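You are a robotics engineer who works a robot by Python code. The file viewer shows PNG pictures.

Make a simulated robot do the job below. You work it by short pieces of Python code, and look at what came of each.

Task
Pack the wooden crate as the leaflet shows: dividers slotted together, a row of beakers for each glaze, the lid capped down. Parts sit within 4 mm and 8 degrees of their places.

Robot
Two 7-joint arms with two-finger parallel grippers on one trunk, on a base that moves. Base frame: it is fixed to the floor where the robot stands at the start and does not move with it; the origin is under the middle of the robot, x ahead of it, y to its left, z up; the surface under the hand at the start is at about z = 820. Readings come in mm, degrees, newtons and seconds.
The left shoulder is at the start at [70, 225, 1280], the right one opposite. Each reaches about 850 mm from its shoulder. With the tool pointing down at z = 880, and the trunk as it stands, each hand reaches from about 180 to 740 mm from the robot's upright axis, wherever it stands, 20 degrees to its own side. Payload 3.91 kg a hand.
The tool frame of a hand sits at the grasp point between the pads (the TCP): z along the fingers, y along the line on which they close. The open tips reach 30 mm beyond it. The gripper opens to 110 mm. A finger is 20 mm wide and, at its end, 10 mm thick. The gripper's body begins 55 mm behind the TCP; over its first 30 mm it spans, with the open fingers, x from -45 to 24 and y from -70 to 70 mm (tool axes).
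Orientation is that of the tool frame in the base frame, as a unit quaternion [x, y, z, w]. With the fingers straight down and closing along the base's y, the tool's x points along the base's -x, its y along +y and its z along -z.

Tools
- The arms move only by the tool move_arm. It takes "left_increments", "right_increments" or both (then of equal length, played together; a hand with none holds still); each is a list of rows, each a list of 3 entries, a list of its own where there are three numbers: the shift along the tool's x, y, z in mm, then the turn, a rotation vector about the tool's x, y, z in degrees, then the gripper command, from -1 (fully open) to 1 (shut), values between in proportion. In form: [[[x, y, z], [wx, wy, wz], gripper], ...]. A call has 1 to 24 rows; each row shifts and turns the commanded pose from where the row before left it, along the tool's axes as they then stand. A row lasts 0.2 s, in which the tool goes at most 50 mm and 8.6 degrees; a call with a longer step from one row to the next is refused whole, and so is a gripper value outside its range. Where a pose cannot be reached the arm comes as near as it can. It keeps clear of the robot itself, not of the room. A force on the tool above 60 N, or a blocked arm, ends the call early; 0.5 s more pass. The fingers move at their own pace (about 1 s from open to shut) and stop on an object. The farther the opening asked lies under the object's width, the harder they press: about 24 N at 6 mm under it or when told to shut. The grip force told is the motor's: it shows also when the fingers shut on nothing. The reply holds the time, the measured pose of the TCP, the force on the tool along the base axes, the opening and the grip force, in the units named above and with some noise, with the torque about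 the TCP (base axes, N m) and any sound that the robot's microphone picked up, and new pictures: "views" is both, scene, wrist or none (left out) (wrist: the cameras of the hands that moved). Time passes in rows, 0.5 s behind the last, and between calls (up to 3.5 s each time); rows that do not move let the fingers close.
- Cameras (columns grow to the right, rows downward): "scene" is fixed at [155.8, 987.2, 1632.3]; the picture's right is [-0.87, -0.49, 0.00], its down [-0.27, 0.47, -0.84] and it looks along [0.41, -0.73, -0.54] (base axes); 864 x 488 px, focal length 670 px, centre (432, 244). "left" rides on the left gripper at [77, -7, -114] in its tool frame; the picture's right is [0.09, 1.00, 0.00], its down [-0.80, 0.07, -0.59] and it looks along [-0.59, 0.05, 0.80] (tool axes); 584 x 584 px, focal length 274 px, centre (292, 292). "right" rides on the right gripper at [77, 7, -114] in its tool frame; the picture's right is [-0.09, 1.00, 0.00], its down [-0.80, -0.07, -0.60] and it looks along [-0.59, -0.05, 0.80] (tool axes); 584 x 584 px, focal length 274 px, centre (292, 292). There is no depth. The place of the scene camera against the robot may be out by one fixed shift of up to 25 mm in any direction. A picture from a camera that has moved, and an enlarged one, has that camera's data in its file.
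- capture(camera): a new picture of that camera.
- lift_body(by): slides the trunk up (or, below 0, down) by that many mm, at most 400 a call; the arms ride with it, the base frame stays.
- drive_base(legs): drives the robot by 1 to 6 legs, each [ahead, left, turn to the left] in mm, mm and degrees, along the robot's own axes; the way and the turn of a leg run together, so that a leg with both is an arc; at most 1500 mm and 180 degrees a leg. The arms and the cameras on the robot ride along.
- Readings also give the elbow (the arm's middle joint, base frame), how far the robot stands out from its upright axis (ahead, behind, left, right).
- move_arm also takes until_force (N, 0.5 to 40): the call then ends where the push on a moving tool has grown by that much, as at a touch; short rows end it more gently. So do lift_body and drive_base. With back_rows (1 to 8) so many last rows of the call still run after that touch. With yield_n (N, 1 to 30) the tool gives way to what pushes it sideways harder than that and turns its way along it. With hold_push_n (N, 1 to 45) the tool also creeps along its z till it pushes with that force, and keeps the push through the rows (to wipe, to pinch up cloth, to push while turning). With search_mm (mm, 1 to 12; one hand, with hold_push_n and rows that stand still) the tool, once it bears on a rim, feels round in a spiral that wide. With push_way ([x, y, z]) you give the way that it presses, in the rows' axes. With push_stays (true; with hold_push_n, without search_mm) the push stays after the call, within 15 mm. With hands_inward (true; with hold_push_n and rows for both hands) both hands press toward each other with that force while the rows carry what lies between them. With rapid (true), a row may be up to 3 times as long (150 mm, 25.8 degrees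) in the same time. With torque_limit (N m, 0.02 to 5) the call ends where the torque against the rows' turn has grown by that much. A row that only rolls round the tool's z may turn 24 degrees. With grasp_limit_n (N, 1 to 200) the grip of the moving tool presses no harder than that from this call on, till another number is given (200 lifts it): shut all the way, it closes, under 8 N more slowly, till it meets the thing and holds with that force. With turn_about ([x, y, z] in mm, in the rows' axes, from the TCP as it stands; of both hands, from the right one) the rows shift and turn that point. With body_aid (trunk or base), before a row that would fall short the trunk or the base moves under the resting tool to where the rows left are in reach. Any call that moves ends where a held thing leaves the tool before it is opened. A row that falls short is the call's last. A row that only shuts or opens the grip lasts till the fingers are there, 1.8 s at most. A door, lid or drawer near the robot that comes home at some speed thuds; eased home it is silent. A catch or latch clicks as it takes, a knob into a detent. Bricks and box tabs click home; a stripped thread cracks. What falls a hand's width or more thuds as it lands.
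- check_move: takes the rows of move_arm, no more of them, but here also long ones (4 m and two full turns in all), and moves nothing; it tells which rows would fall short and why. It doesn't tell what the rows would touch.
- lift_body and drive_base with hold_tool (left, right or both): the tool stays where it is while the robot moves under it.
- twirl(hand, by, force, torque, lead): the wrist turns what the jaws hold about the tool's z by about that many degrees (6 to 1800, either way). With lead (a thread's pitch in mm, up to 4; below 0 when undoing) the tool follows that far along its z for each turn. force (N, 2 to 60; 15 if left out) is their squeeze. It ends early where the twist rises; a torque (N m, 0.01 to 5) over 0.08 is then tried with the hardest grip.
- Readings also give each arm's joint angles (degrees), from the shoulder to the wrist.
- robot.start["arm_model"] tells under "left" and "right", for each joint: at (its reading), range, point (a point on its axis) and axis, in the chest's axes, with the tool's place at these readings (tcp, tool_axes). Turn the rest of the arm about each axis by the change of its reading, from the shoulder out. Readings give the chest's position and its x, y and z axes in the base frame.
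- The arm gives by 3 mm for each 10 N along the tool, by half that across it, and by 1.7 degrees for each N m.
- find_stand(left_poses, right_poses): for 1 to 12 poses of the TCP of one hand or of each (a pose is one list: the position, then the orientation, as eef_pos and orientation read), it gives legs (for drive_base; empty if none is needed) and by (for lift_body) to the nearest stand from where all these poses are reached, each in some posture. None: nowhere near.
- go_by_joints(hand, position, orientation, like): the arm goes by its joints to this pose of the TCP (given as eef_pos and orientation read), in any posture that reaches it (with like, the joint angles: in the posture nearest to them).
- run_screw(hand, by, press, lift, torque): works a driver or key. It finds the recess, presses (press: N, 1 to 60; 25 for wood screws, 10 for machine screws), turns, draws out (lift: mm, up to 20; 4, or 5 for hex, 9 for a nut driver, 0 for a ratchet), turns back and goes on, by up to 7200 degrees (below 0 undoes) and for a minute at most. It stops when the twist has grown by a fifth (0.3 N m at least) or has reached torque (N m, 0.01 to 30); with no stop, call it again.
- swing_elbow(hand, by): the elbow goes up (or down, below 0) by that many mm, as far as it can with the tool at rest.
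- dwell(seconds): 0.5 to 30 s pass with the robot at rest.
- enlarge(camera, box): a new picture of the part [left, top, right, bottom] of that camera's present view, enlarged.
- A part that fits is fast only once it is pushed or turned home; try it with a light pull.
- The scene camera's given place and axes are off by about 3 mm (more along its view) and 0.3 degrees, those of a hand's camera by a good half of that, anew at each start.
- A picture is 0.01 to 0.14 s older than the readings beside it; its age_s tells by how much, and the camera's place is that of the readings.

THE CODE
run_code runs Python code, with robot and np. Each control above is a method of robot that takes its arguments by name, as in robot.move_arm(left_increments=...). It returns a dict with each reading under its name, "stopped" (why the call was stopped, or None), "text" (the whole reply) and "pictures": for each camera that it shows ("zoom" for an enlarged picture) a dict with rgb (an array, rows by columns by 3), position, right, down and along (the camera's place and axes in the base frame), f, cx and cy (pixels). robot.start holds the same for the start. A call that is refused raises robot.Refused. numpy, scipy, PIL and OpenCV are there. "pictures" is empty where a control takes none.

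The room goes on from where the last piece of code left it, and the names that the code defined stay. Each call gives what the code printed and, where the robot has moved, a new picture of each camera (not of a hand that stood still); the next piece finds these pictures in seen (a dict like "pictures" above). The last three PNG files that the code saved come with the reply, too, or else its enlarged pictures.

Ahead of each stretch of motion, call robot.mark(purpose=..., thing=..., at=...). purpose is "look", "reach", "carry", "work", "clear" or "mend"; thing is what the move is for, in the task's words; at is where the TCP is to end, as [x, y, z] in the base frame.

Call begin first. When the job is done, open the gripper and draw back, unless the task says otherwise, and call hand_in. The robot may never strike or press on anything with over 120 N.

Request:
begin()

```text
The code runs in /workdir/runs/start0.
time_s: 0.0
left_eef_pos: [482.9, 225.7, 1161.4]
left_orientation: [0.0, 1.0, 0.0, -0.001]
left_force: [-1.0, -0.4, 0.0]
left_ft_torque: [0.0, 0.0, -0.01]
left_opening: 110.0
left_grip_force: 0.1
left_joint angles: [132.6, 40.9, -120.9, 100.6, -83.8, 30.1, 142.7]
left_elbow: [252.0, 409.2, 1434.0]
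right_eef_pos: [447.1, -204.5, 1150.3]
right_orientation: [0.0, 1.0, 0.0, -0.001]
right_force: [-0.3, 0.4, -0.6]
right_ft_torque: [0.01, 0.0, 0.03]
right_opening: 110.2
right_grip_force: 0.0
right_joint angles: [-32.2, 144.3, 42.2, 113.7, -65.1, 37.0, 156.8]
right_elbow: [216.3, -391.2, 1484.4]
trunk travel left (down, up): [-775.0, 165.0]
robot x, y, heading: [-0.9, 0.6, 0.0]
stands out: [537.0, 265.0, 487.0, 467.0]
chest position: [5.3, -0.2, 1280.4]
chest axes: [[1.0, 0.0, -0.004], [0.0, 1.0, -0.0001], [0.004, 0.0001, 1.0]]
at 0 s; pictures: scene, right, left
```

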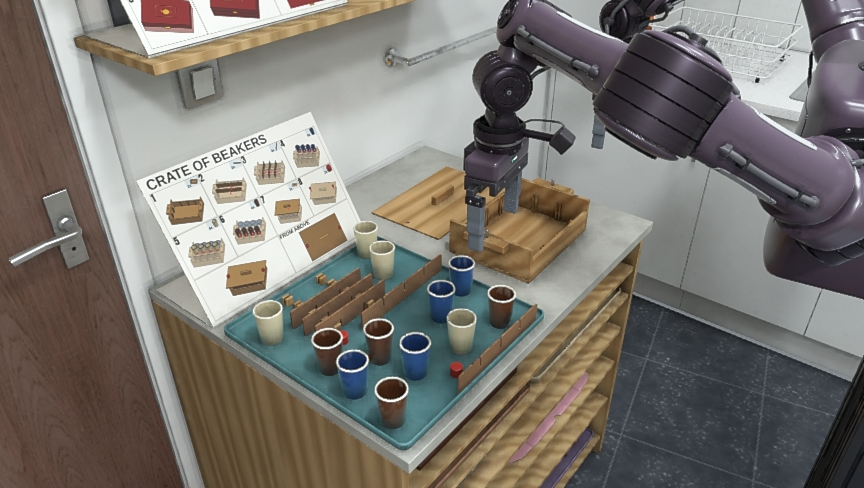

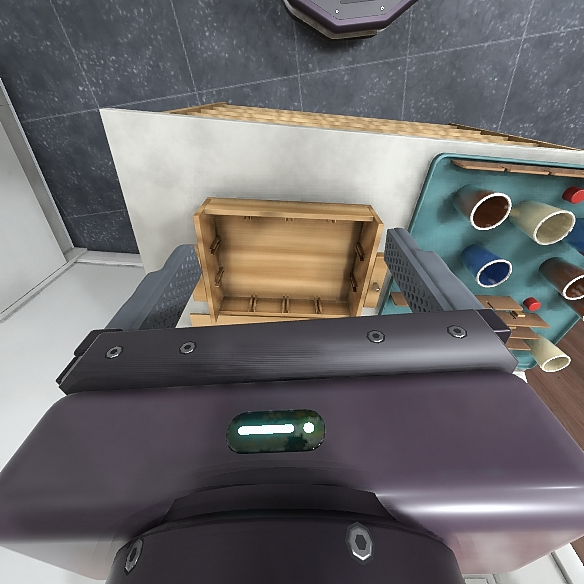

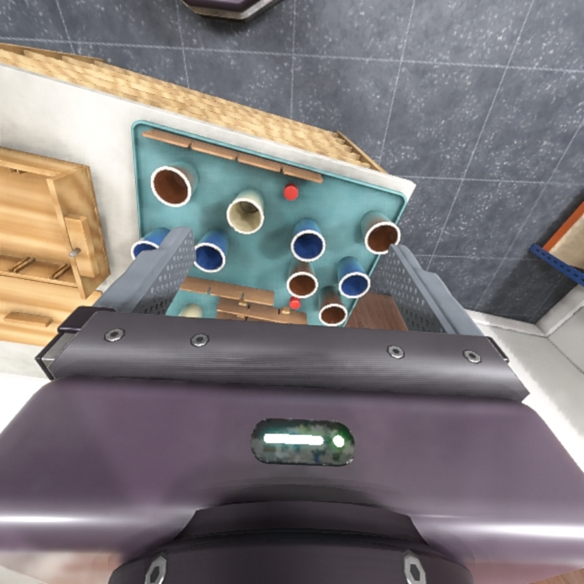

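```python
print(robot.start.keys())
print(robot.start['pictures'].keys())
for k,p in robot.start['pictures'].items():
    print(k,{a:b for a,b in p.items() if a!='rgb'})
from PIL import Image
r=robot.enlarge(camera='scene',box=[130,100,370,330])
print(r['text'])
Image.fromarray(r['pictures']['zoom']['rgb']).save('leaf.png')
print(r['pictures']['zoom']['rgb'].shape)
print(robot.start['arm_model'])
```

```text
dict_keys(['stopped', 'text', 'time_s', 'left_eef_pos', 'left_orientation', 'left_force', 'left_ft_torque', 'left_opening', 'left_grip_force', 'left_joint angles', 'left_elbow', 'right_eef_pos', 'right_orientation', 'right_force', 'right_ft_torque', 'right_opening', 'right_grip_force', 'right_joint angles', 'right_elbow', 'trunk travel left (down, up)', 'robot x, y, heading', 'stands out', 'chest position', 'chest axes', 'pictures', 'arm_model'])
dict_keys(['scene', 'right', 'left'])
scene {'position': array([ 155.8,  987.2, 1632.3]), 'right': array([-0.8709, -0.4914,  0.    ]), 'down': array([-0.2664,  0.4721, -0.8403]), 'along': array([ 0.413 , -0.7318, -0.5421]), 'f': 670.4, 'cx': 432.0, 'cy': 244.0, 'age_s': 0.078}
right {'position': array([ 370.2, -197.6, 1263.9]), 'right': array([0.0889, 0.9961, 0.001 ]), 'down': array([ 0.8015, -0.0722,  0.5936]), 'along': array([ 0.5913, -0.0519, -0.8047]), 'f': 274.3, 'cx': 292.0, 'cy': 292.0, 'age_s': 0.023}
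left {'position': array([ 407.9,  218.5, 1275.7]), 'right': array([-8.730e-02,  9.962e-01,  2.000e-04]), 'down': array([0.8014, 0.0701, 0.594 ]), 'along': array([ 0.5917,  0.052 , -0.8044]), 'f': 274.3, 'cx': 292.0, 'cy': 292.0, 'age_s': 0.024}
2.12 times; it has an f, cx and cy of its own
(488, 864, 3)
{'left': {'at': [132.64, 40.86, -120.86, 100.61, -83.8, 30.13, 142.75], 'range': [[-66.0, 170.0], [-23.0, 147.0], [-147.0, 147.0], [2.0, 144.0], [-84.0, 84.0], [-115.0, 115.0], [-172.0, 172.0]], 'point': [[64.9, 154.9, 0.5], [64.9, 224.9, 0.5], [114.8, 283.7, 46.8], [246.5, 408.1, 155.0], [444.1, 202.4, 139.8], [474.5, 225.2, 75.1], [474.9, 225.2, 20.1]], 'axis': [[0.0, -1.0, -0.0001], [-0.6803, -0.0001, 0.733], [-0.5544, -0.6541, -0.5146], [0.3379, 0.3881, -0.8574], [-0.6849, -0.5234, -0.5069], [-0.6052, 0.796, -0.0042], [-0.007, -0.0001, 1.0]], 'slides': [False, False, False, False, False, False, False], 'tcp': [475.9, 225.2, -114.9], 'tool_axes': [[-1.0, 0.0001, -0.007], [0.0001, 1.0, 0.0001], [0.007, 0.0001, -1.0]]}, 'right': {'at': [-32.17, 144.33, 42.16, 113.68, -65.14, 37.01, 156.77], 'range': [[-66.0, 170.0], [-23.0, 147.0], [-147.0, 147.0], [2.0, 144.0], [-84.0, 84.0], [-115.0, 115.0], [-172.0, 172.0]], 'point': [[64.9, -155.1, 0.4], [64.9, -225.1, 0.4], [103.6, -277.6, 62.5], [210.6, -389.2, 206.0], [394.2, -186.4, 123.6], [436.1, -204.3, 64.0], [436.5, -204.3, 9.0]], 'axis': [[0.0, -1.0, -0.0001], [-0.8486, -0.0001, 0.5291], [0.4298, -0.5832, 0.6893], [-0.3409, 0.6021, 0.722], [0.7294, -0.3151, 0.6072], [0.3948, 0.9187, 0.0025], [0.007, -0.0003, -1.0]], 'slides': [False, False, False, False, False, False, False], 'tcp': [437.4, -204.3, -126.0], 'tool_axes': [[-1.0, 0.0005, -0.007], [0.0005, 1.0, -0.0003], [0.007, -0.0003, -1.0]]}}
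at 0 s; pictures: leaf.png
```

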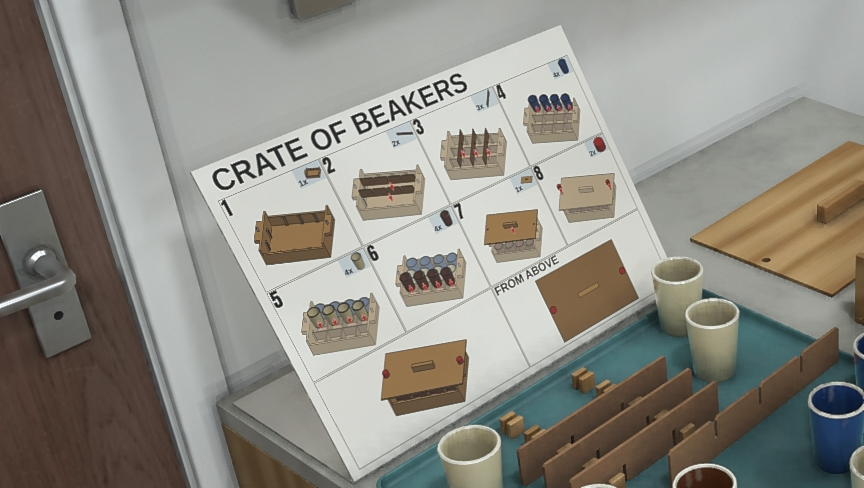

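```python
def zoom(cam,box,name,scale=1):
    r=robot.enlarge(camera=cam,box=box)
    p=r['pictures']['zoom']
    im=Image.fromarray(p['rgb'])
    if scale!=1: im=im.resize((int(im.width*scale),int(im.height*scale)),Image.LANCZOS)
    im.save(name)
    print(r['text'],{a:b for a,b in p.items() if a in('f','cx','cy')})
    return p
zoom('scene',[150,165,260,235],'a.png',1.6)
zoom('scene',[235,125,345,195],'b.png',1.6)
zoom('scene',[175,205,285,275],'c.png',1.6)
```

```text
6.97 times; it has an f, cx and cy of its own {'f': 4673.5, 'cx': 2014.5, 'cy': 550.7}
6.97 times; it has an f, cx and cy of its own {'f': 4673.5, 'cx': 1421.9, 'cy': 829.6}
6.97 times; it has an f, cx and cy of its own {'f': 4673.5, 'cx': 1840.2, 'cy': 271.9}
at 0 s; pictures: a.png, b.png, c.png
```

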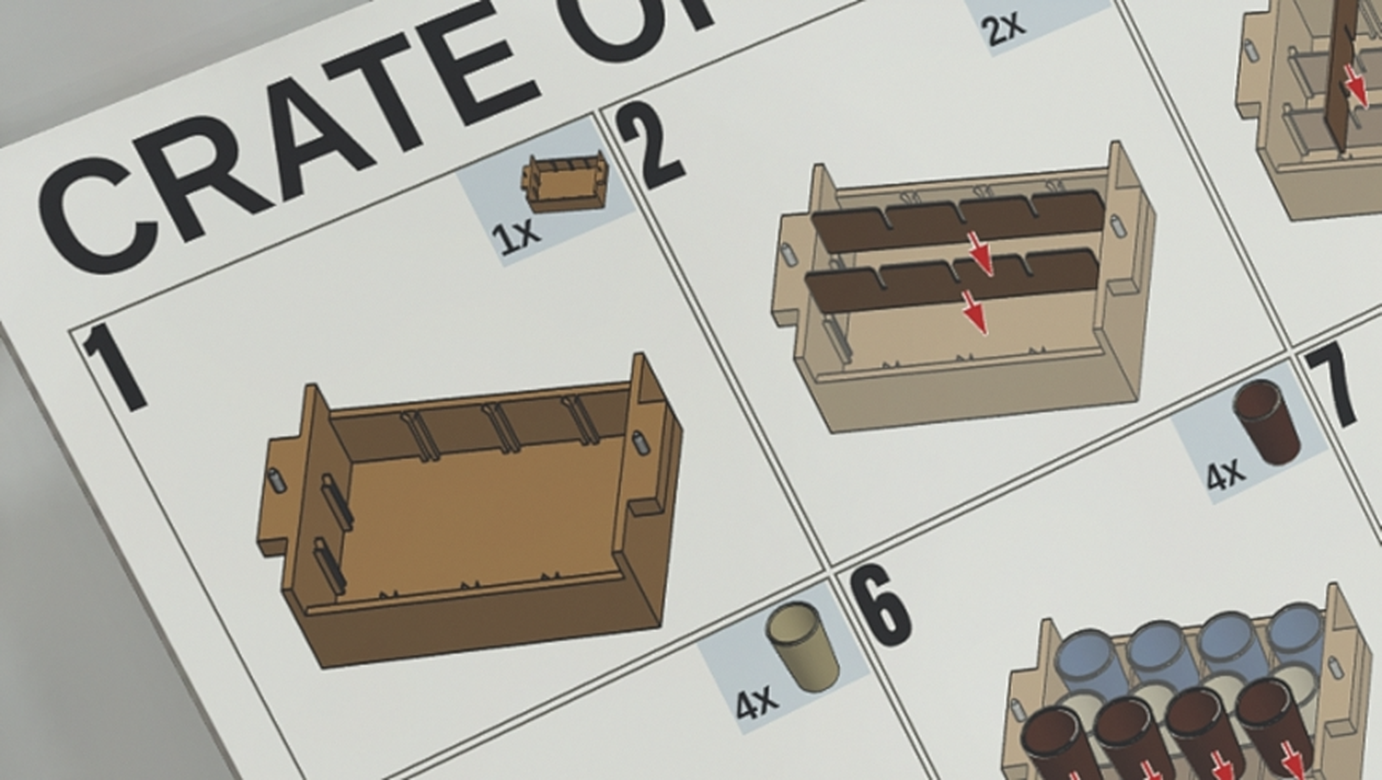

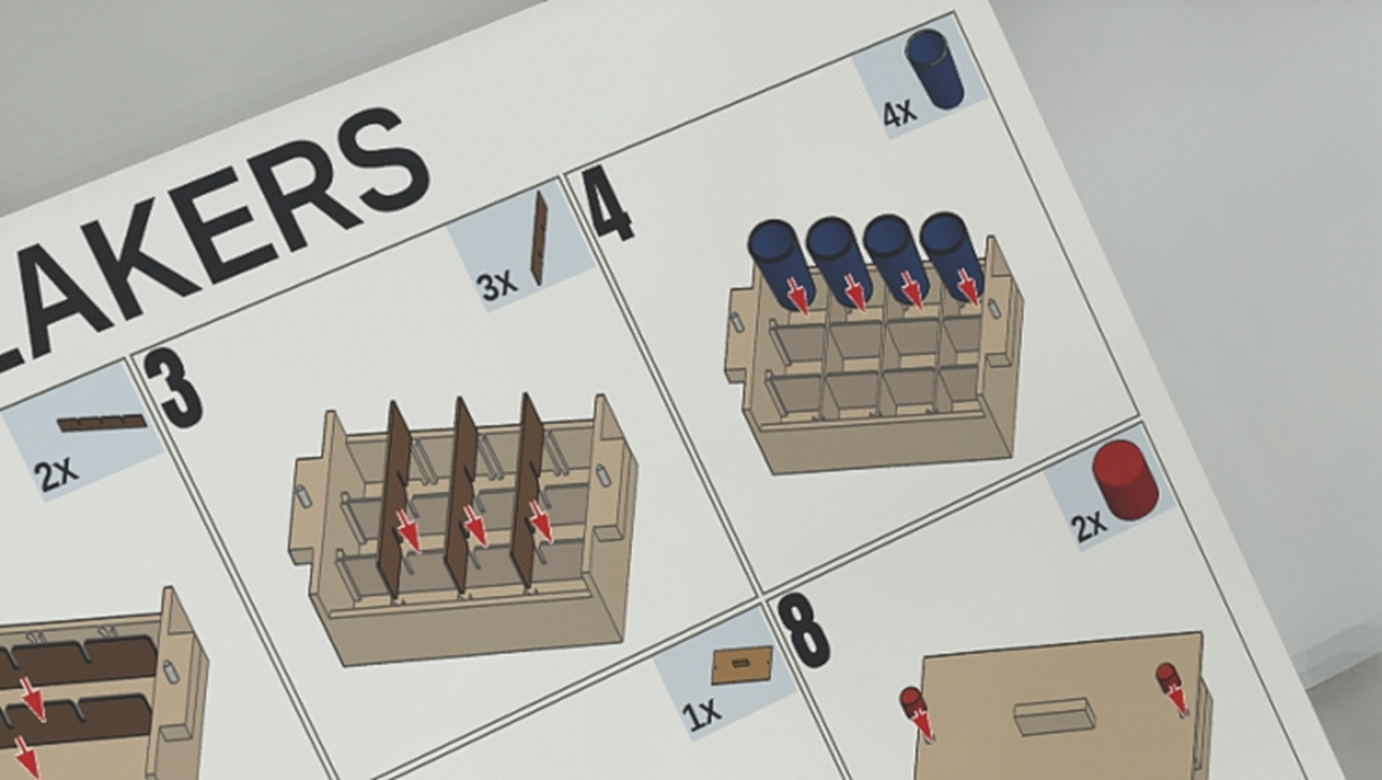

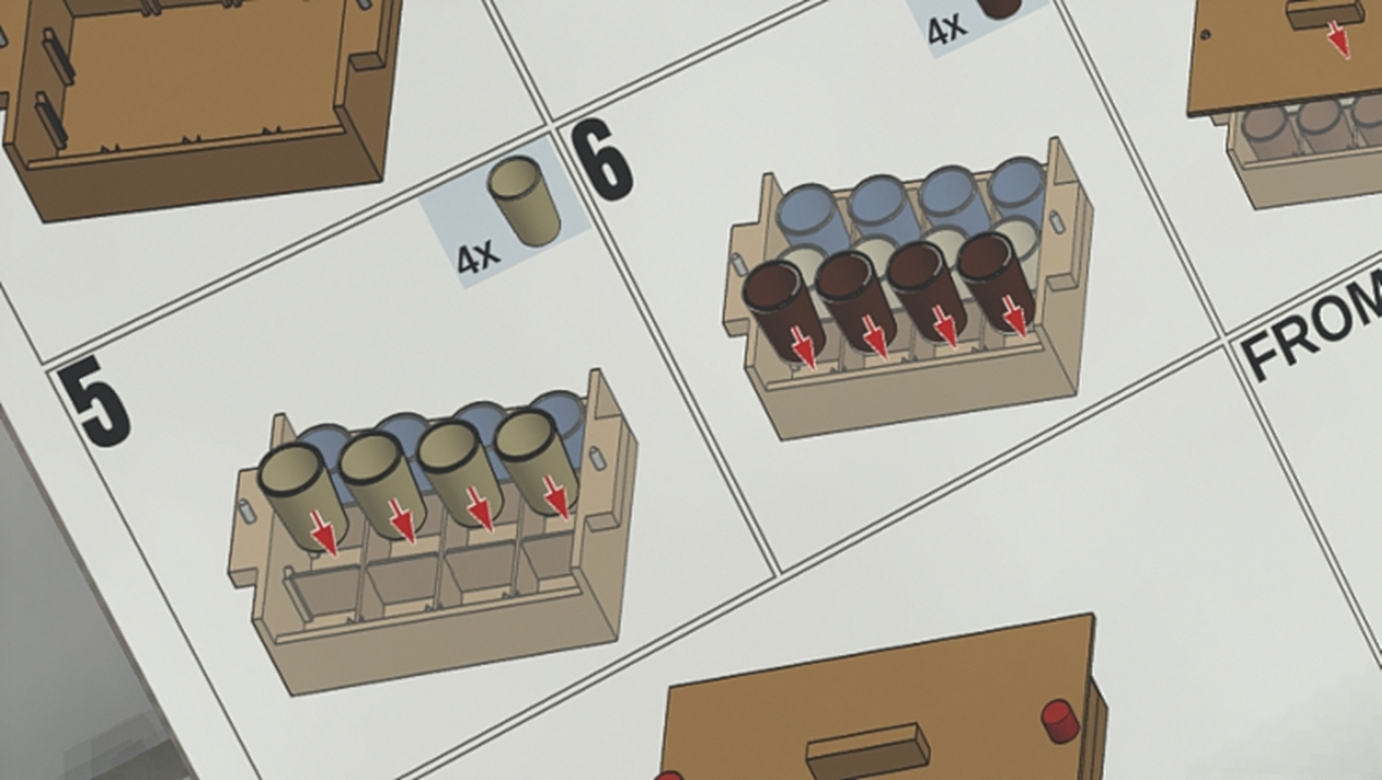

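```python
zoom('scene',[255,165,365,235],'a.png',1.6)
zoom('scene',[215,210,365,305],'b.png',1.6)
zoom('scene',[270,235,460,345],'c.png',1.6)
```

```text
6.97 times; it has an f, cx and cy of its own {'f': 4673.5, 'cx': 1282.5, 'cy': 550.7}
5.14 times; it has an f, cx and cy of its own {'f': 3443.7, 'cx': 1161.4, 'cy': 174.7}
4.44 times; it has an f, cx and cy of its own {'f': 2974.1, 'cx': 729.2, 'cy': 39.9}
at 0 s; pictures: a.png, b.png, c.png
```

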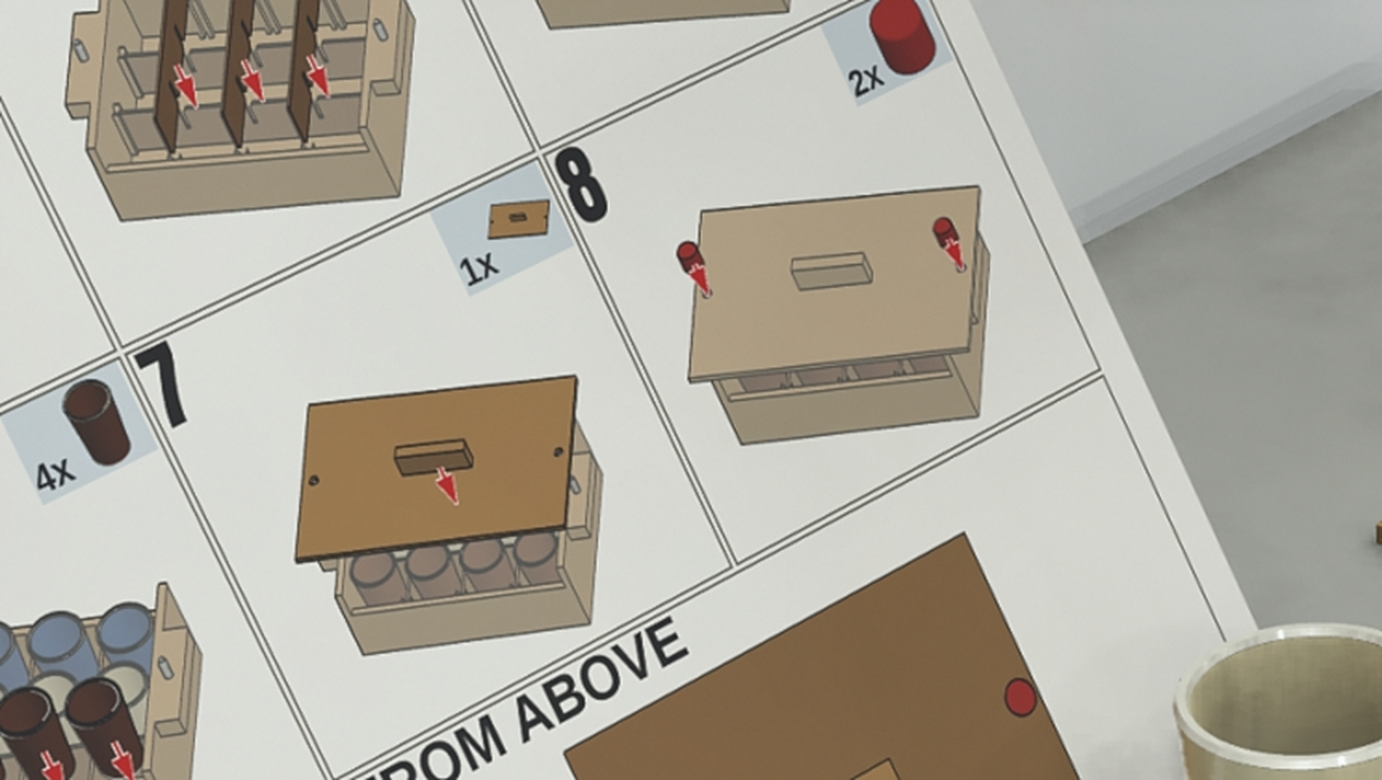

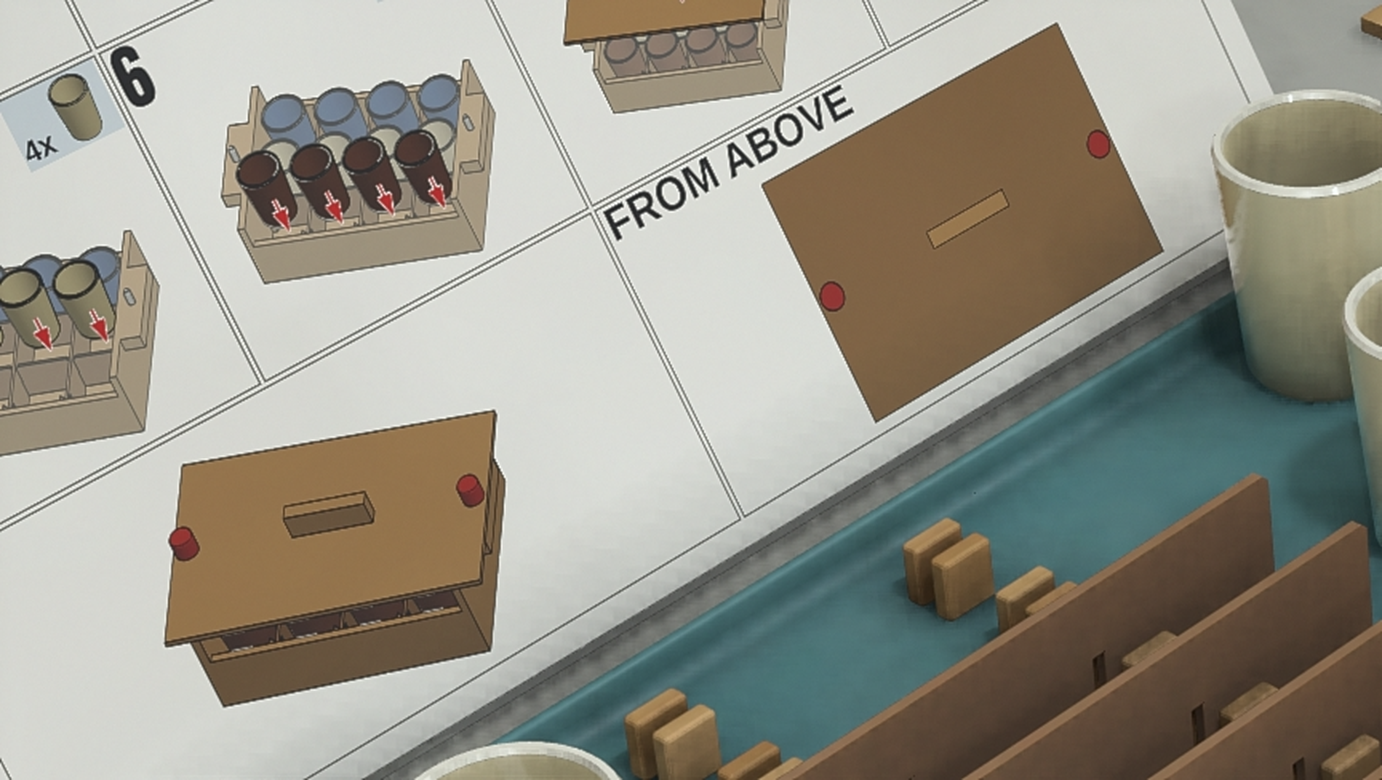

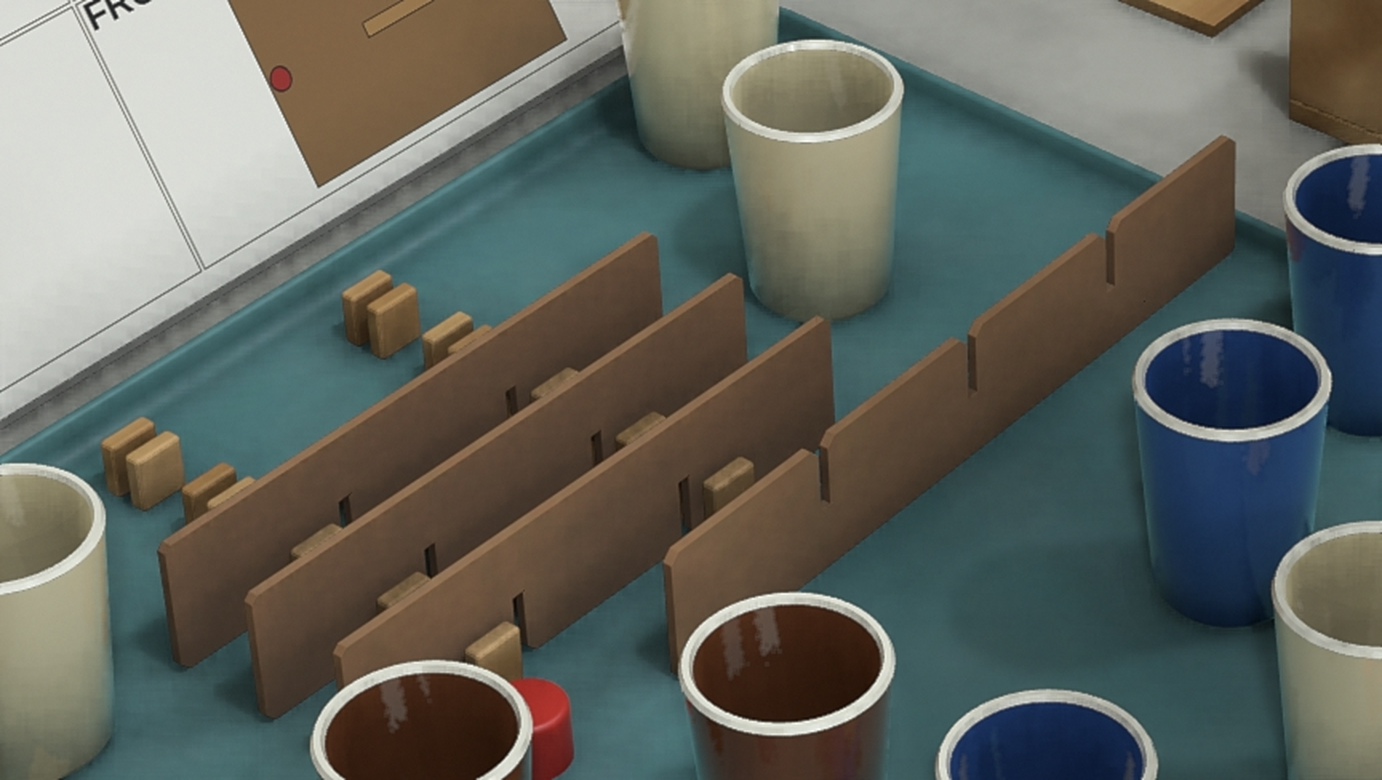

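```python
zoom('scene',[430,165,610,290],'a.png',1.6)
zoom('scene',[360,150,510,250],'b.png',1.6)
zoom('scene',[400,280,560,410],'c.png',1.6)
```

```text
3.90 times; it has an f, cx and cy of its own {'f': 2617.2, 'cx': 88.4, 'cy': 308.4}
4.88 times; it has an f, cx and cy of its own {'f': 3271.5, 'cx': 417.4, 'cy': 458.7}
3.75 times; it has an f, cx and cy of its own {'f': 2516.5, 'cx': 251.8, 'cy': -135.1}
at 0 s; pictures: a.png, b.png, c.png
```

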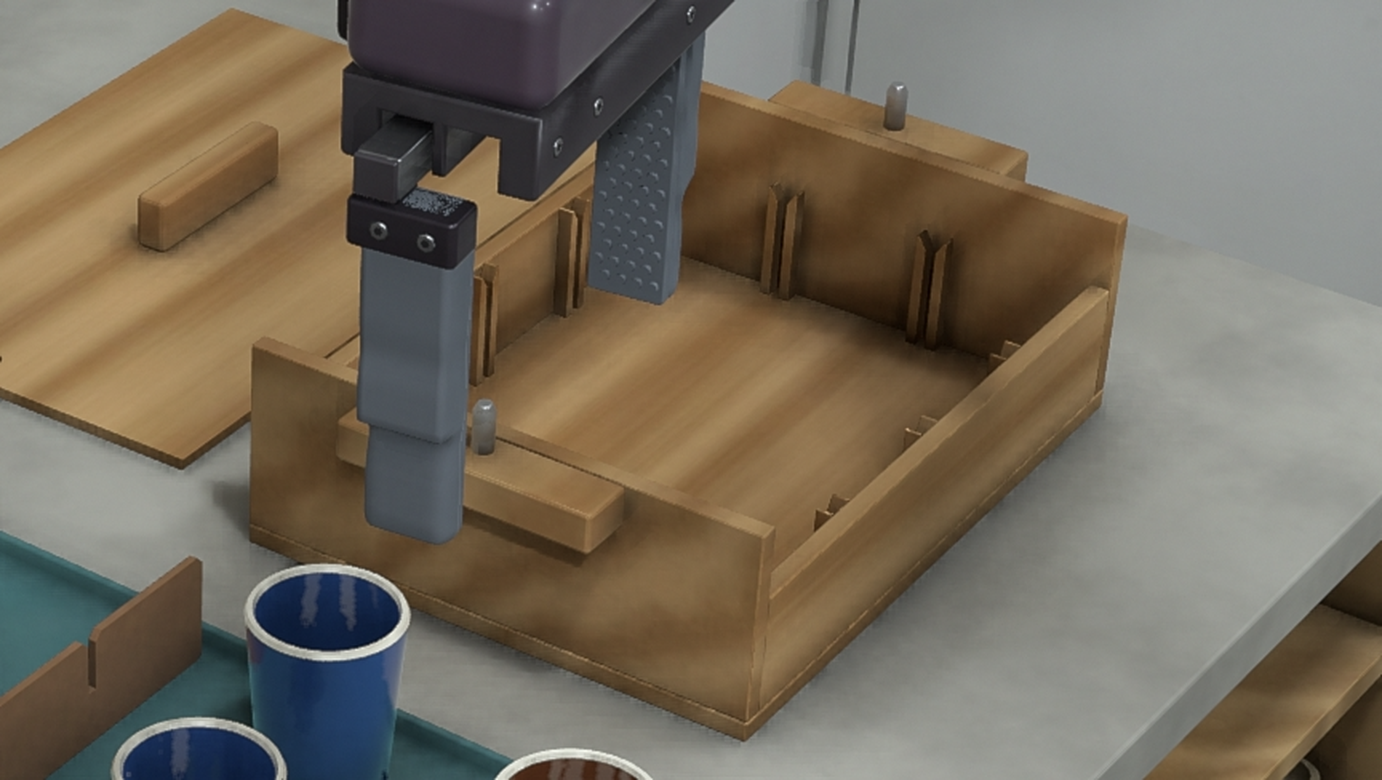

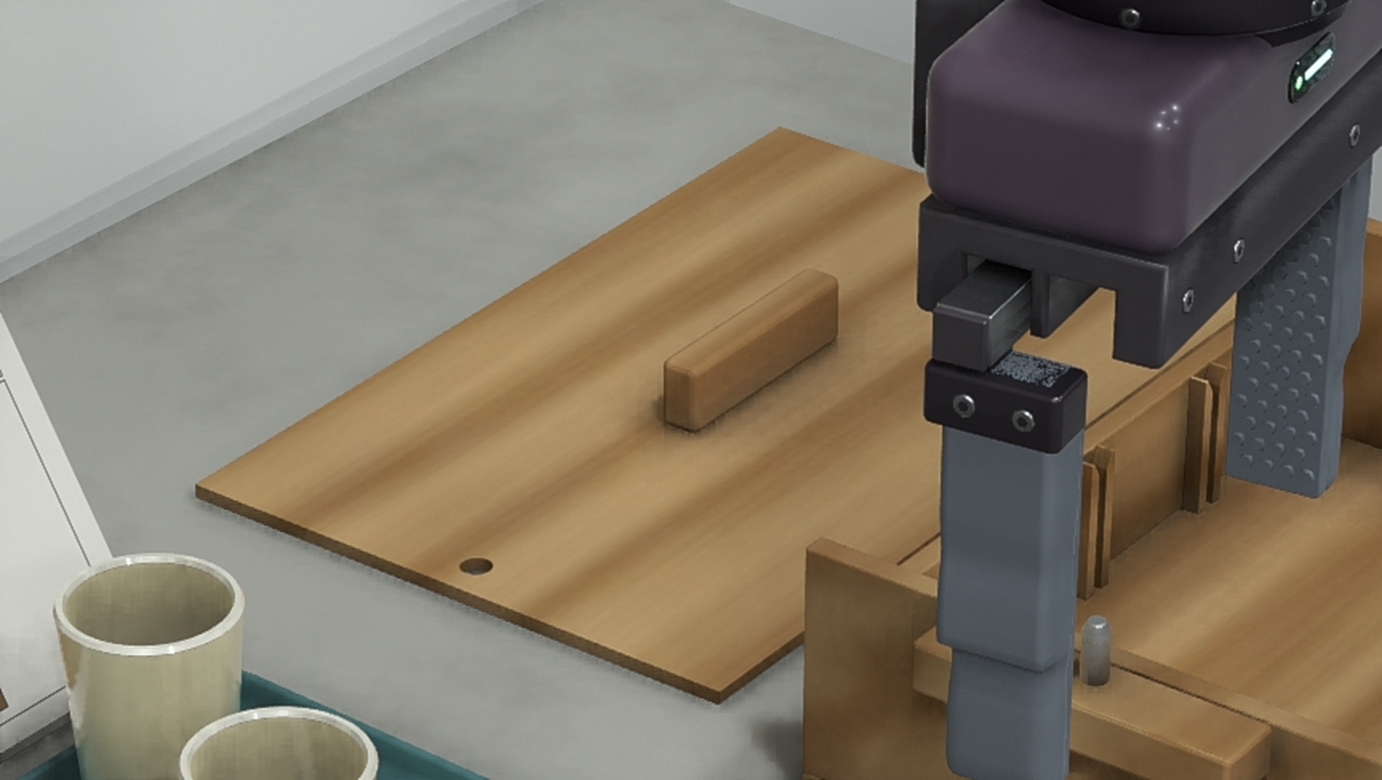

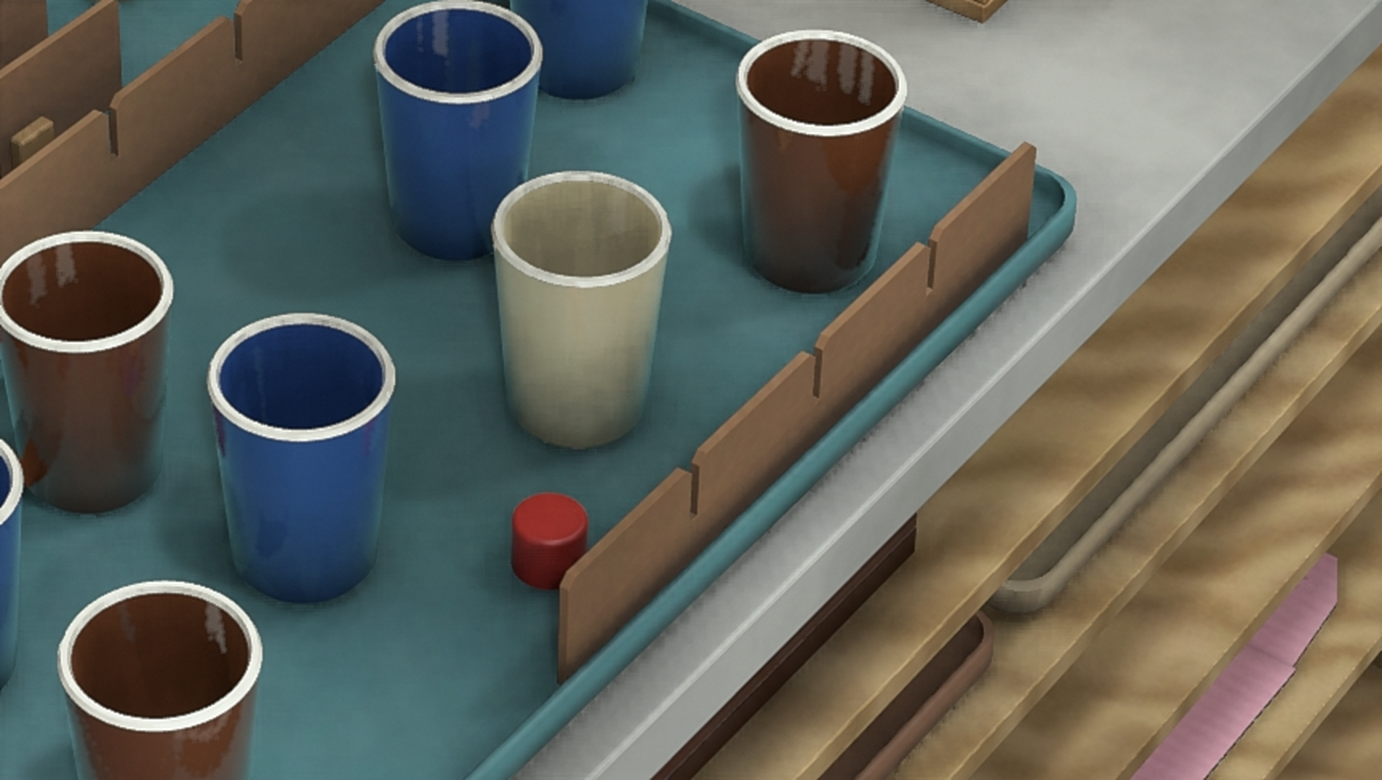

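```python
zoom('right',[180,160,410,350],'a.png',2)
zoom('left',[120,100,420,350],'b.png',2)
zoom('left',[170,250,330,340],'c.png',2)
```

```text
2.54 times; it has an f, cx and cy of its own {'f': 696.5, 'cx': 284.4, 'cy': 385.9}
1.95 times; it has an f, cx and cy of its own {'f': 534.0, 'cx': 334.8, 'cy': 422.4}
3.65 times; it has an f, cx and cy of its own {'f': 1001.2, 'cx': 445.3, 'cy': 281.1}
at 0 s; pictures: a.png, b.png, c.png
```

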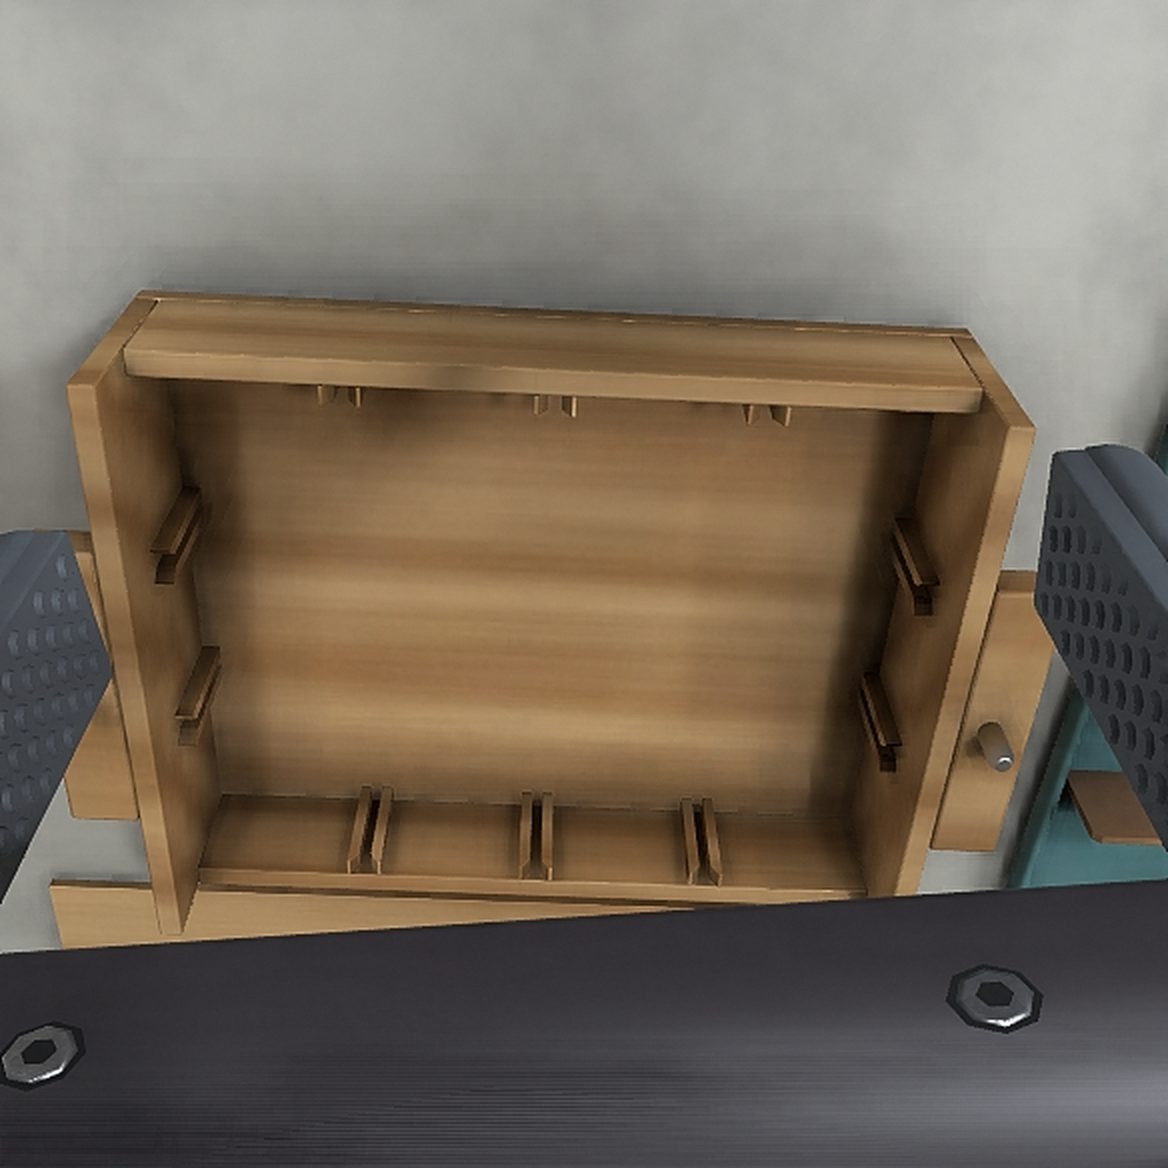

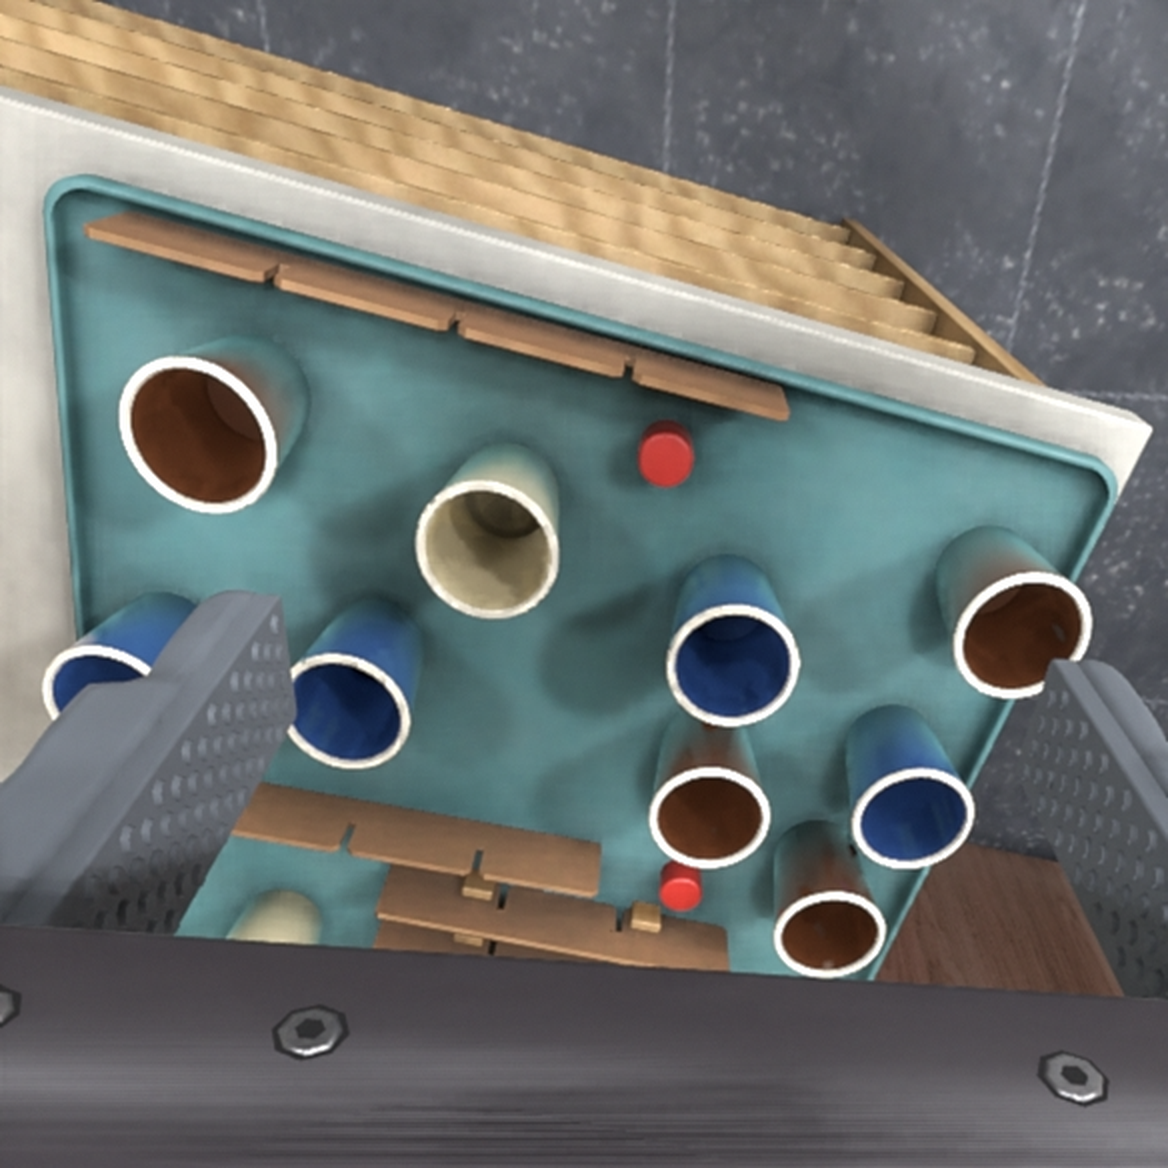

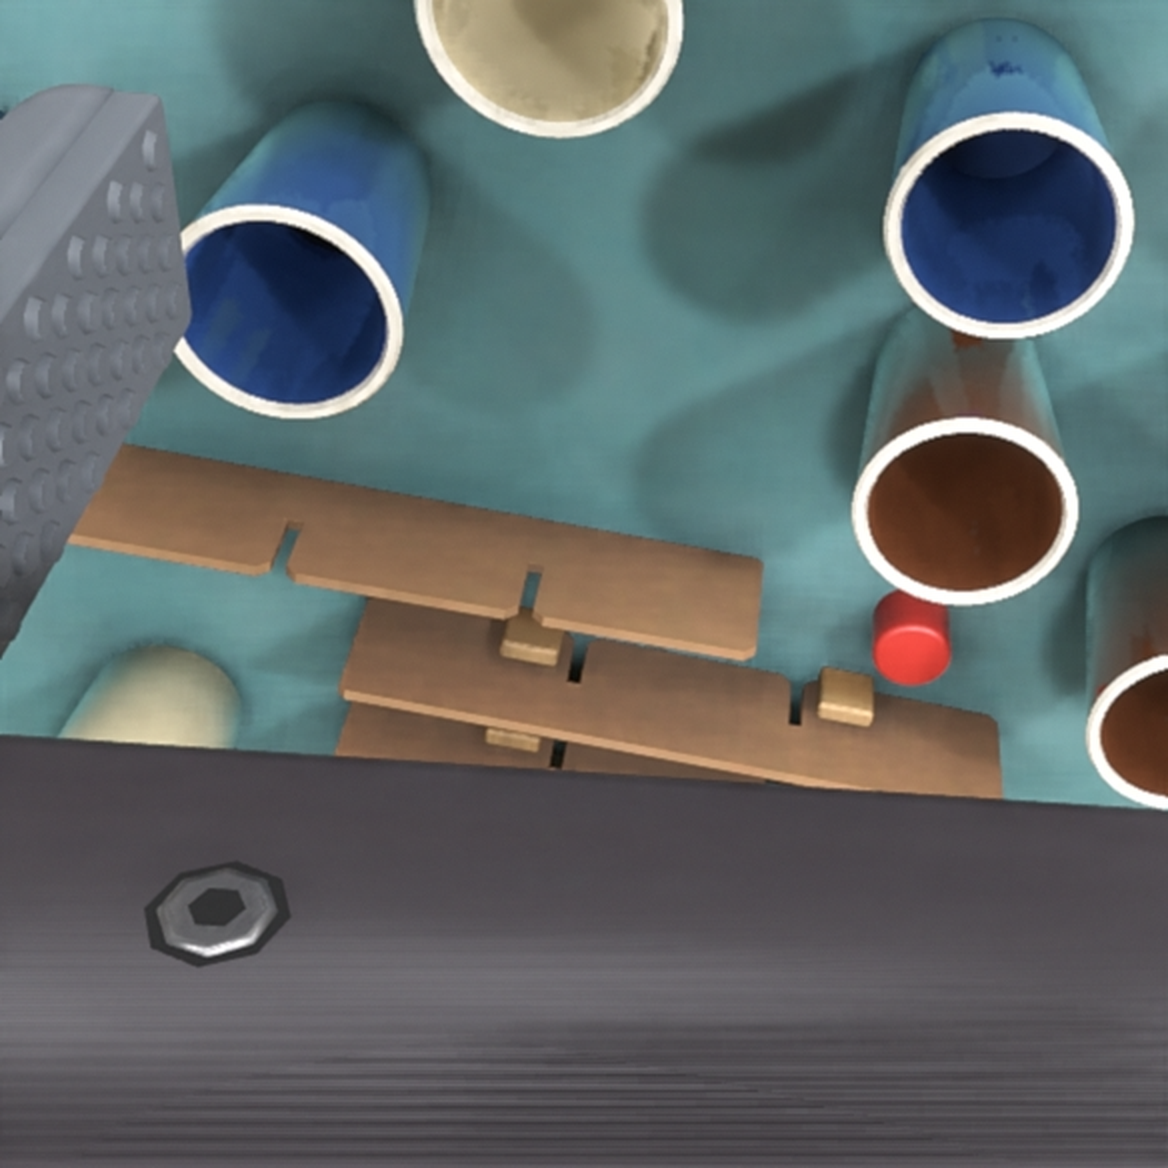

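```python
import cv2, pickle
from scipy.spatial.transform import Rotation as Rot
from scipy.optimize import least_squares
np.set_printoptions(precision=2,suppress=True,linewidth=160)
P0=robot.start['pictures']
def cam(p,scale=1,**kw):
    c={k:(np.array(p[k],float) if k in('position','right','down','along') else p[k]) for k in('position','right','down','along','f','cx','cy')}
    c.update(kw)
    for k in('f','cx','cy'): c[k]=c[k]*scale
    return c
def ray(c,uv):
    d=c['along']+c['right']*(uv[0]-c['cx'])/c['f']+c['down']*(uv[1]-c['cy'])/c['f']
    return c['position'],d/np.linalg.norm(d)
def proj(c,X):
    X=np.asarray(X,float)-c['position']
    z=X@c['along']
    return np.stack([c['cx']+c['f']*(X@c['right'])/z,c['cy']+c['f']*(X@c['down'])/z],-1)
def onz(c,uv,z):
    o,d=ray(c,uv); return o+d*(z-o[2])/d[2]
def tri(*obs):
    A=np.zeros((3,3));b=np.zeros(3);rs=[ray(c,uv) for c,uv in obs]
    for o,d in rs:
        M=np.eye(3)-np.outer(d,d);A+=M;b+=M@o
    X=np.linalg.solve(A,b)
    return X,[round(float(np.linalg.norm(np.cross(X-o,d))),1) for o,d in rs]
Sa=cam(P0['scene'],1.6,f=2617.2,cx=88.4,cy=308.4)
Ra=cam(P0['right'],2,f=696.5,cx=284.4,cy=385.9)
Lb=cam(P0['left'],2,f=534.0,cx=334.8,cy=422.4)
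Sc=cam(P0['scene'],1.6,f=2516.5,cx=251.8,cy=-135.1)
print(tri((Sa,(767,538)),(Ra,(1034,428))))
print(tri((Sa,(1127,216)),(Ra,(68,384))))
print(tri((Sa,(485,402)),(Ra,(1004,762))))
print(tri((Sa,(745,739)),(Ra,(968,330))))
print(tri((Sc,(821,82)),(Lb,(198,433))))
print(tri((Sc,(582,228)),(Lb,(487,549))))
print(tri((Sc,(301,377)),(Lb,(733,665))))
print(tri((Sc,(160,655)),(Lb,(1022,634))))
print(tri((Sc,(550,515)),(Lb,(665,459))))
zoom('left',[0,130,130,340],'a.png',2)
zoom('right',[420,140,584,380],'b.png',2)
```

```text
(array([531.82, -82.48, 896.37]), [1.8, 1.8])
(array([ 498.26, -346.15,  894.23]), [0.0, 0.0])
(array([633.2 , -85.69, 914.97]), [1.4, 1.4])
(array([532.2 , -82.23, 816.6 ]), [1.3, 1.3])
(array([530.14,  61.38, 884.16]), [0.5, 0.5])
(array([561.54, 163.16, 886.86]), [0.7, 0.7])
(array([599.59, 260.84, 888.52]), [1.5, 1.5])
(array([575.67, 371.63, 890.09]), [1.5, 1.5])
(array([537.08, 227.98, 838.09]), [0.7, 0.7])
2.78 times; it has an f, cx and cy of its own {'f': 762.8, 'cx': 812.0, 'cy': 450.5}
2.43 times; it has an f, cx and cy of its own {'f': 667.5, 'cx': -126.5, 'cy': 369.9}
at 0 s; pictures: a.png, b.png
```

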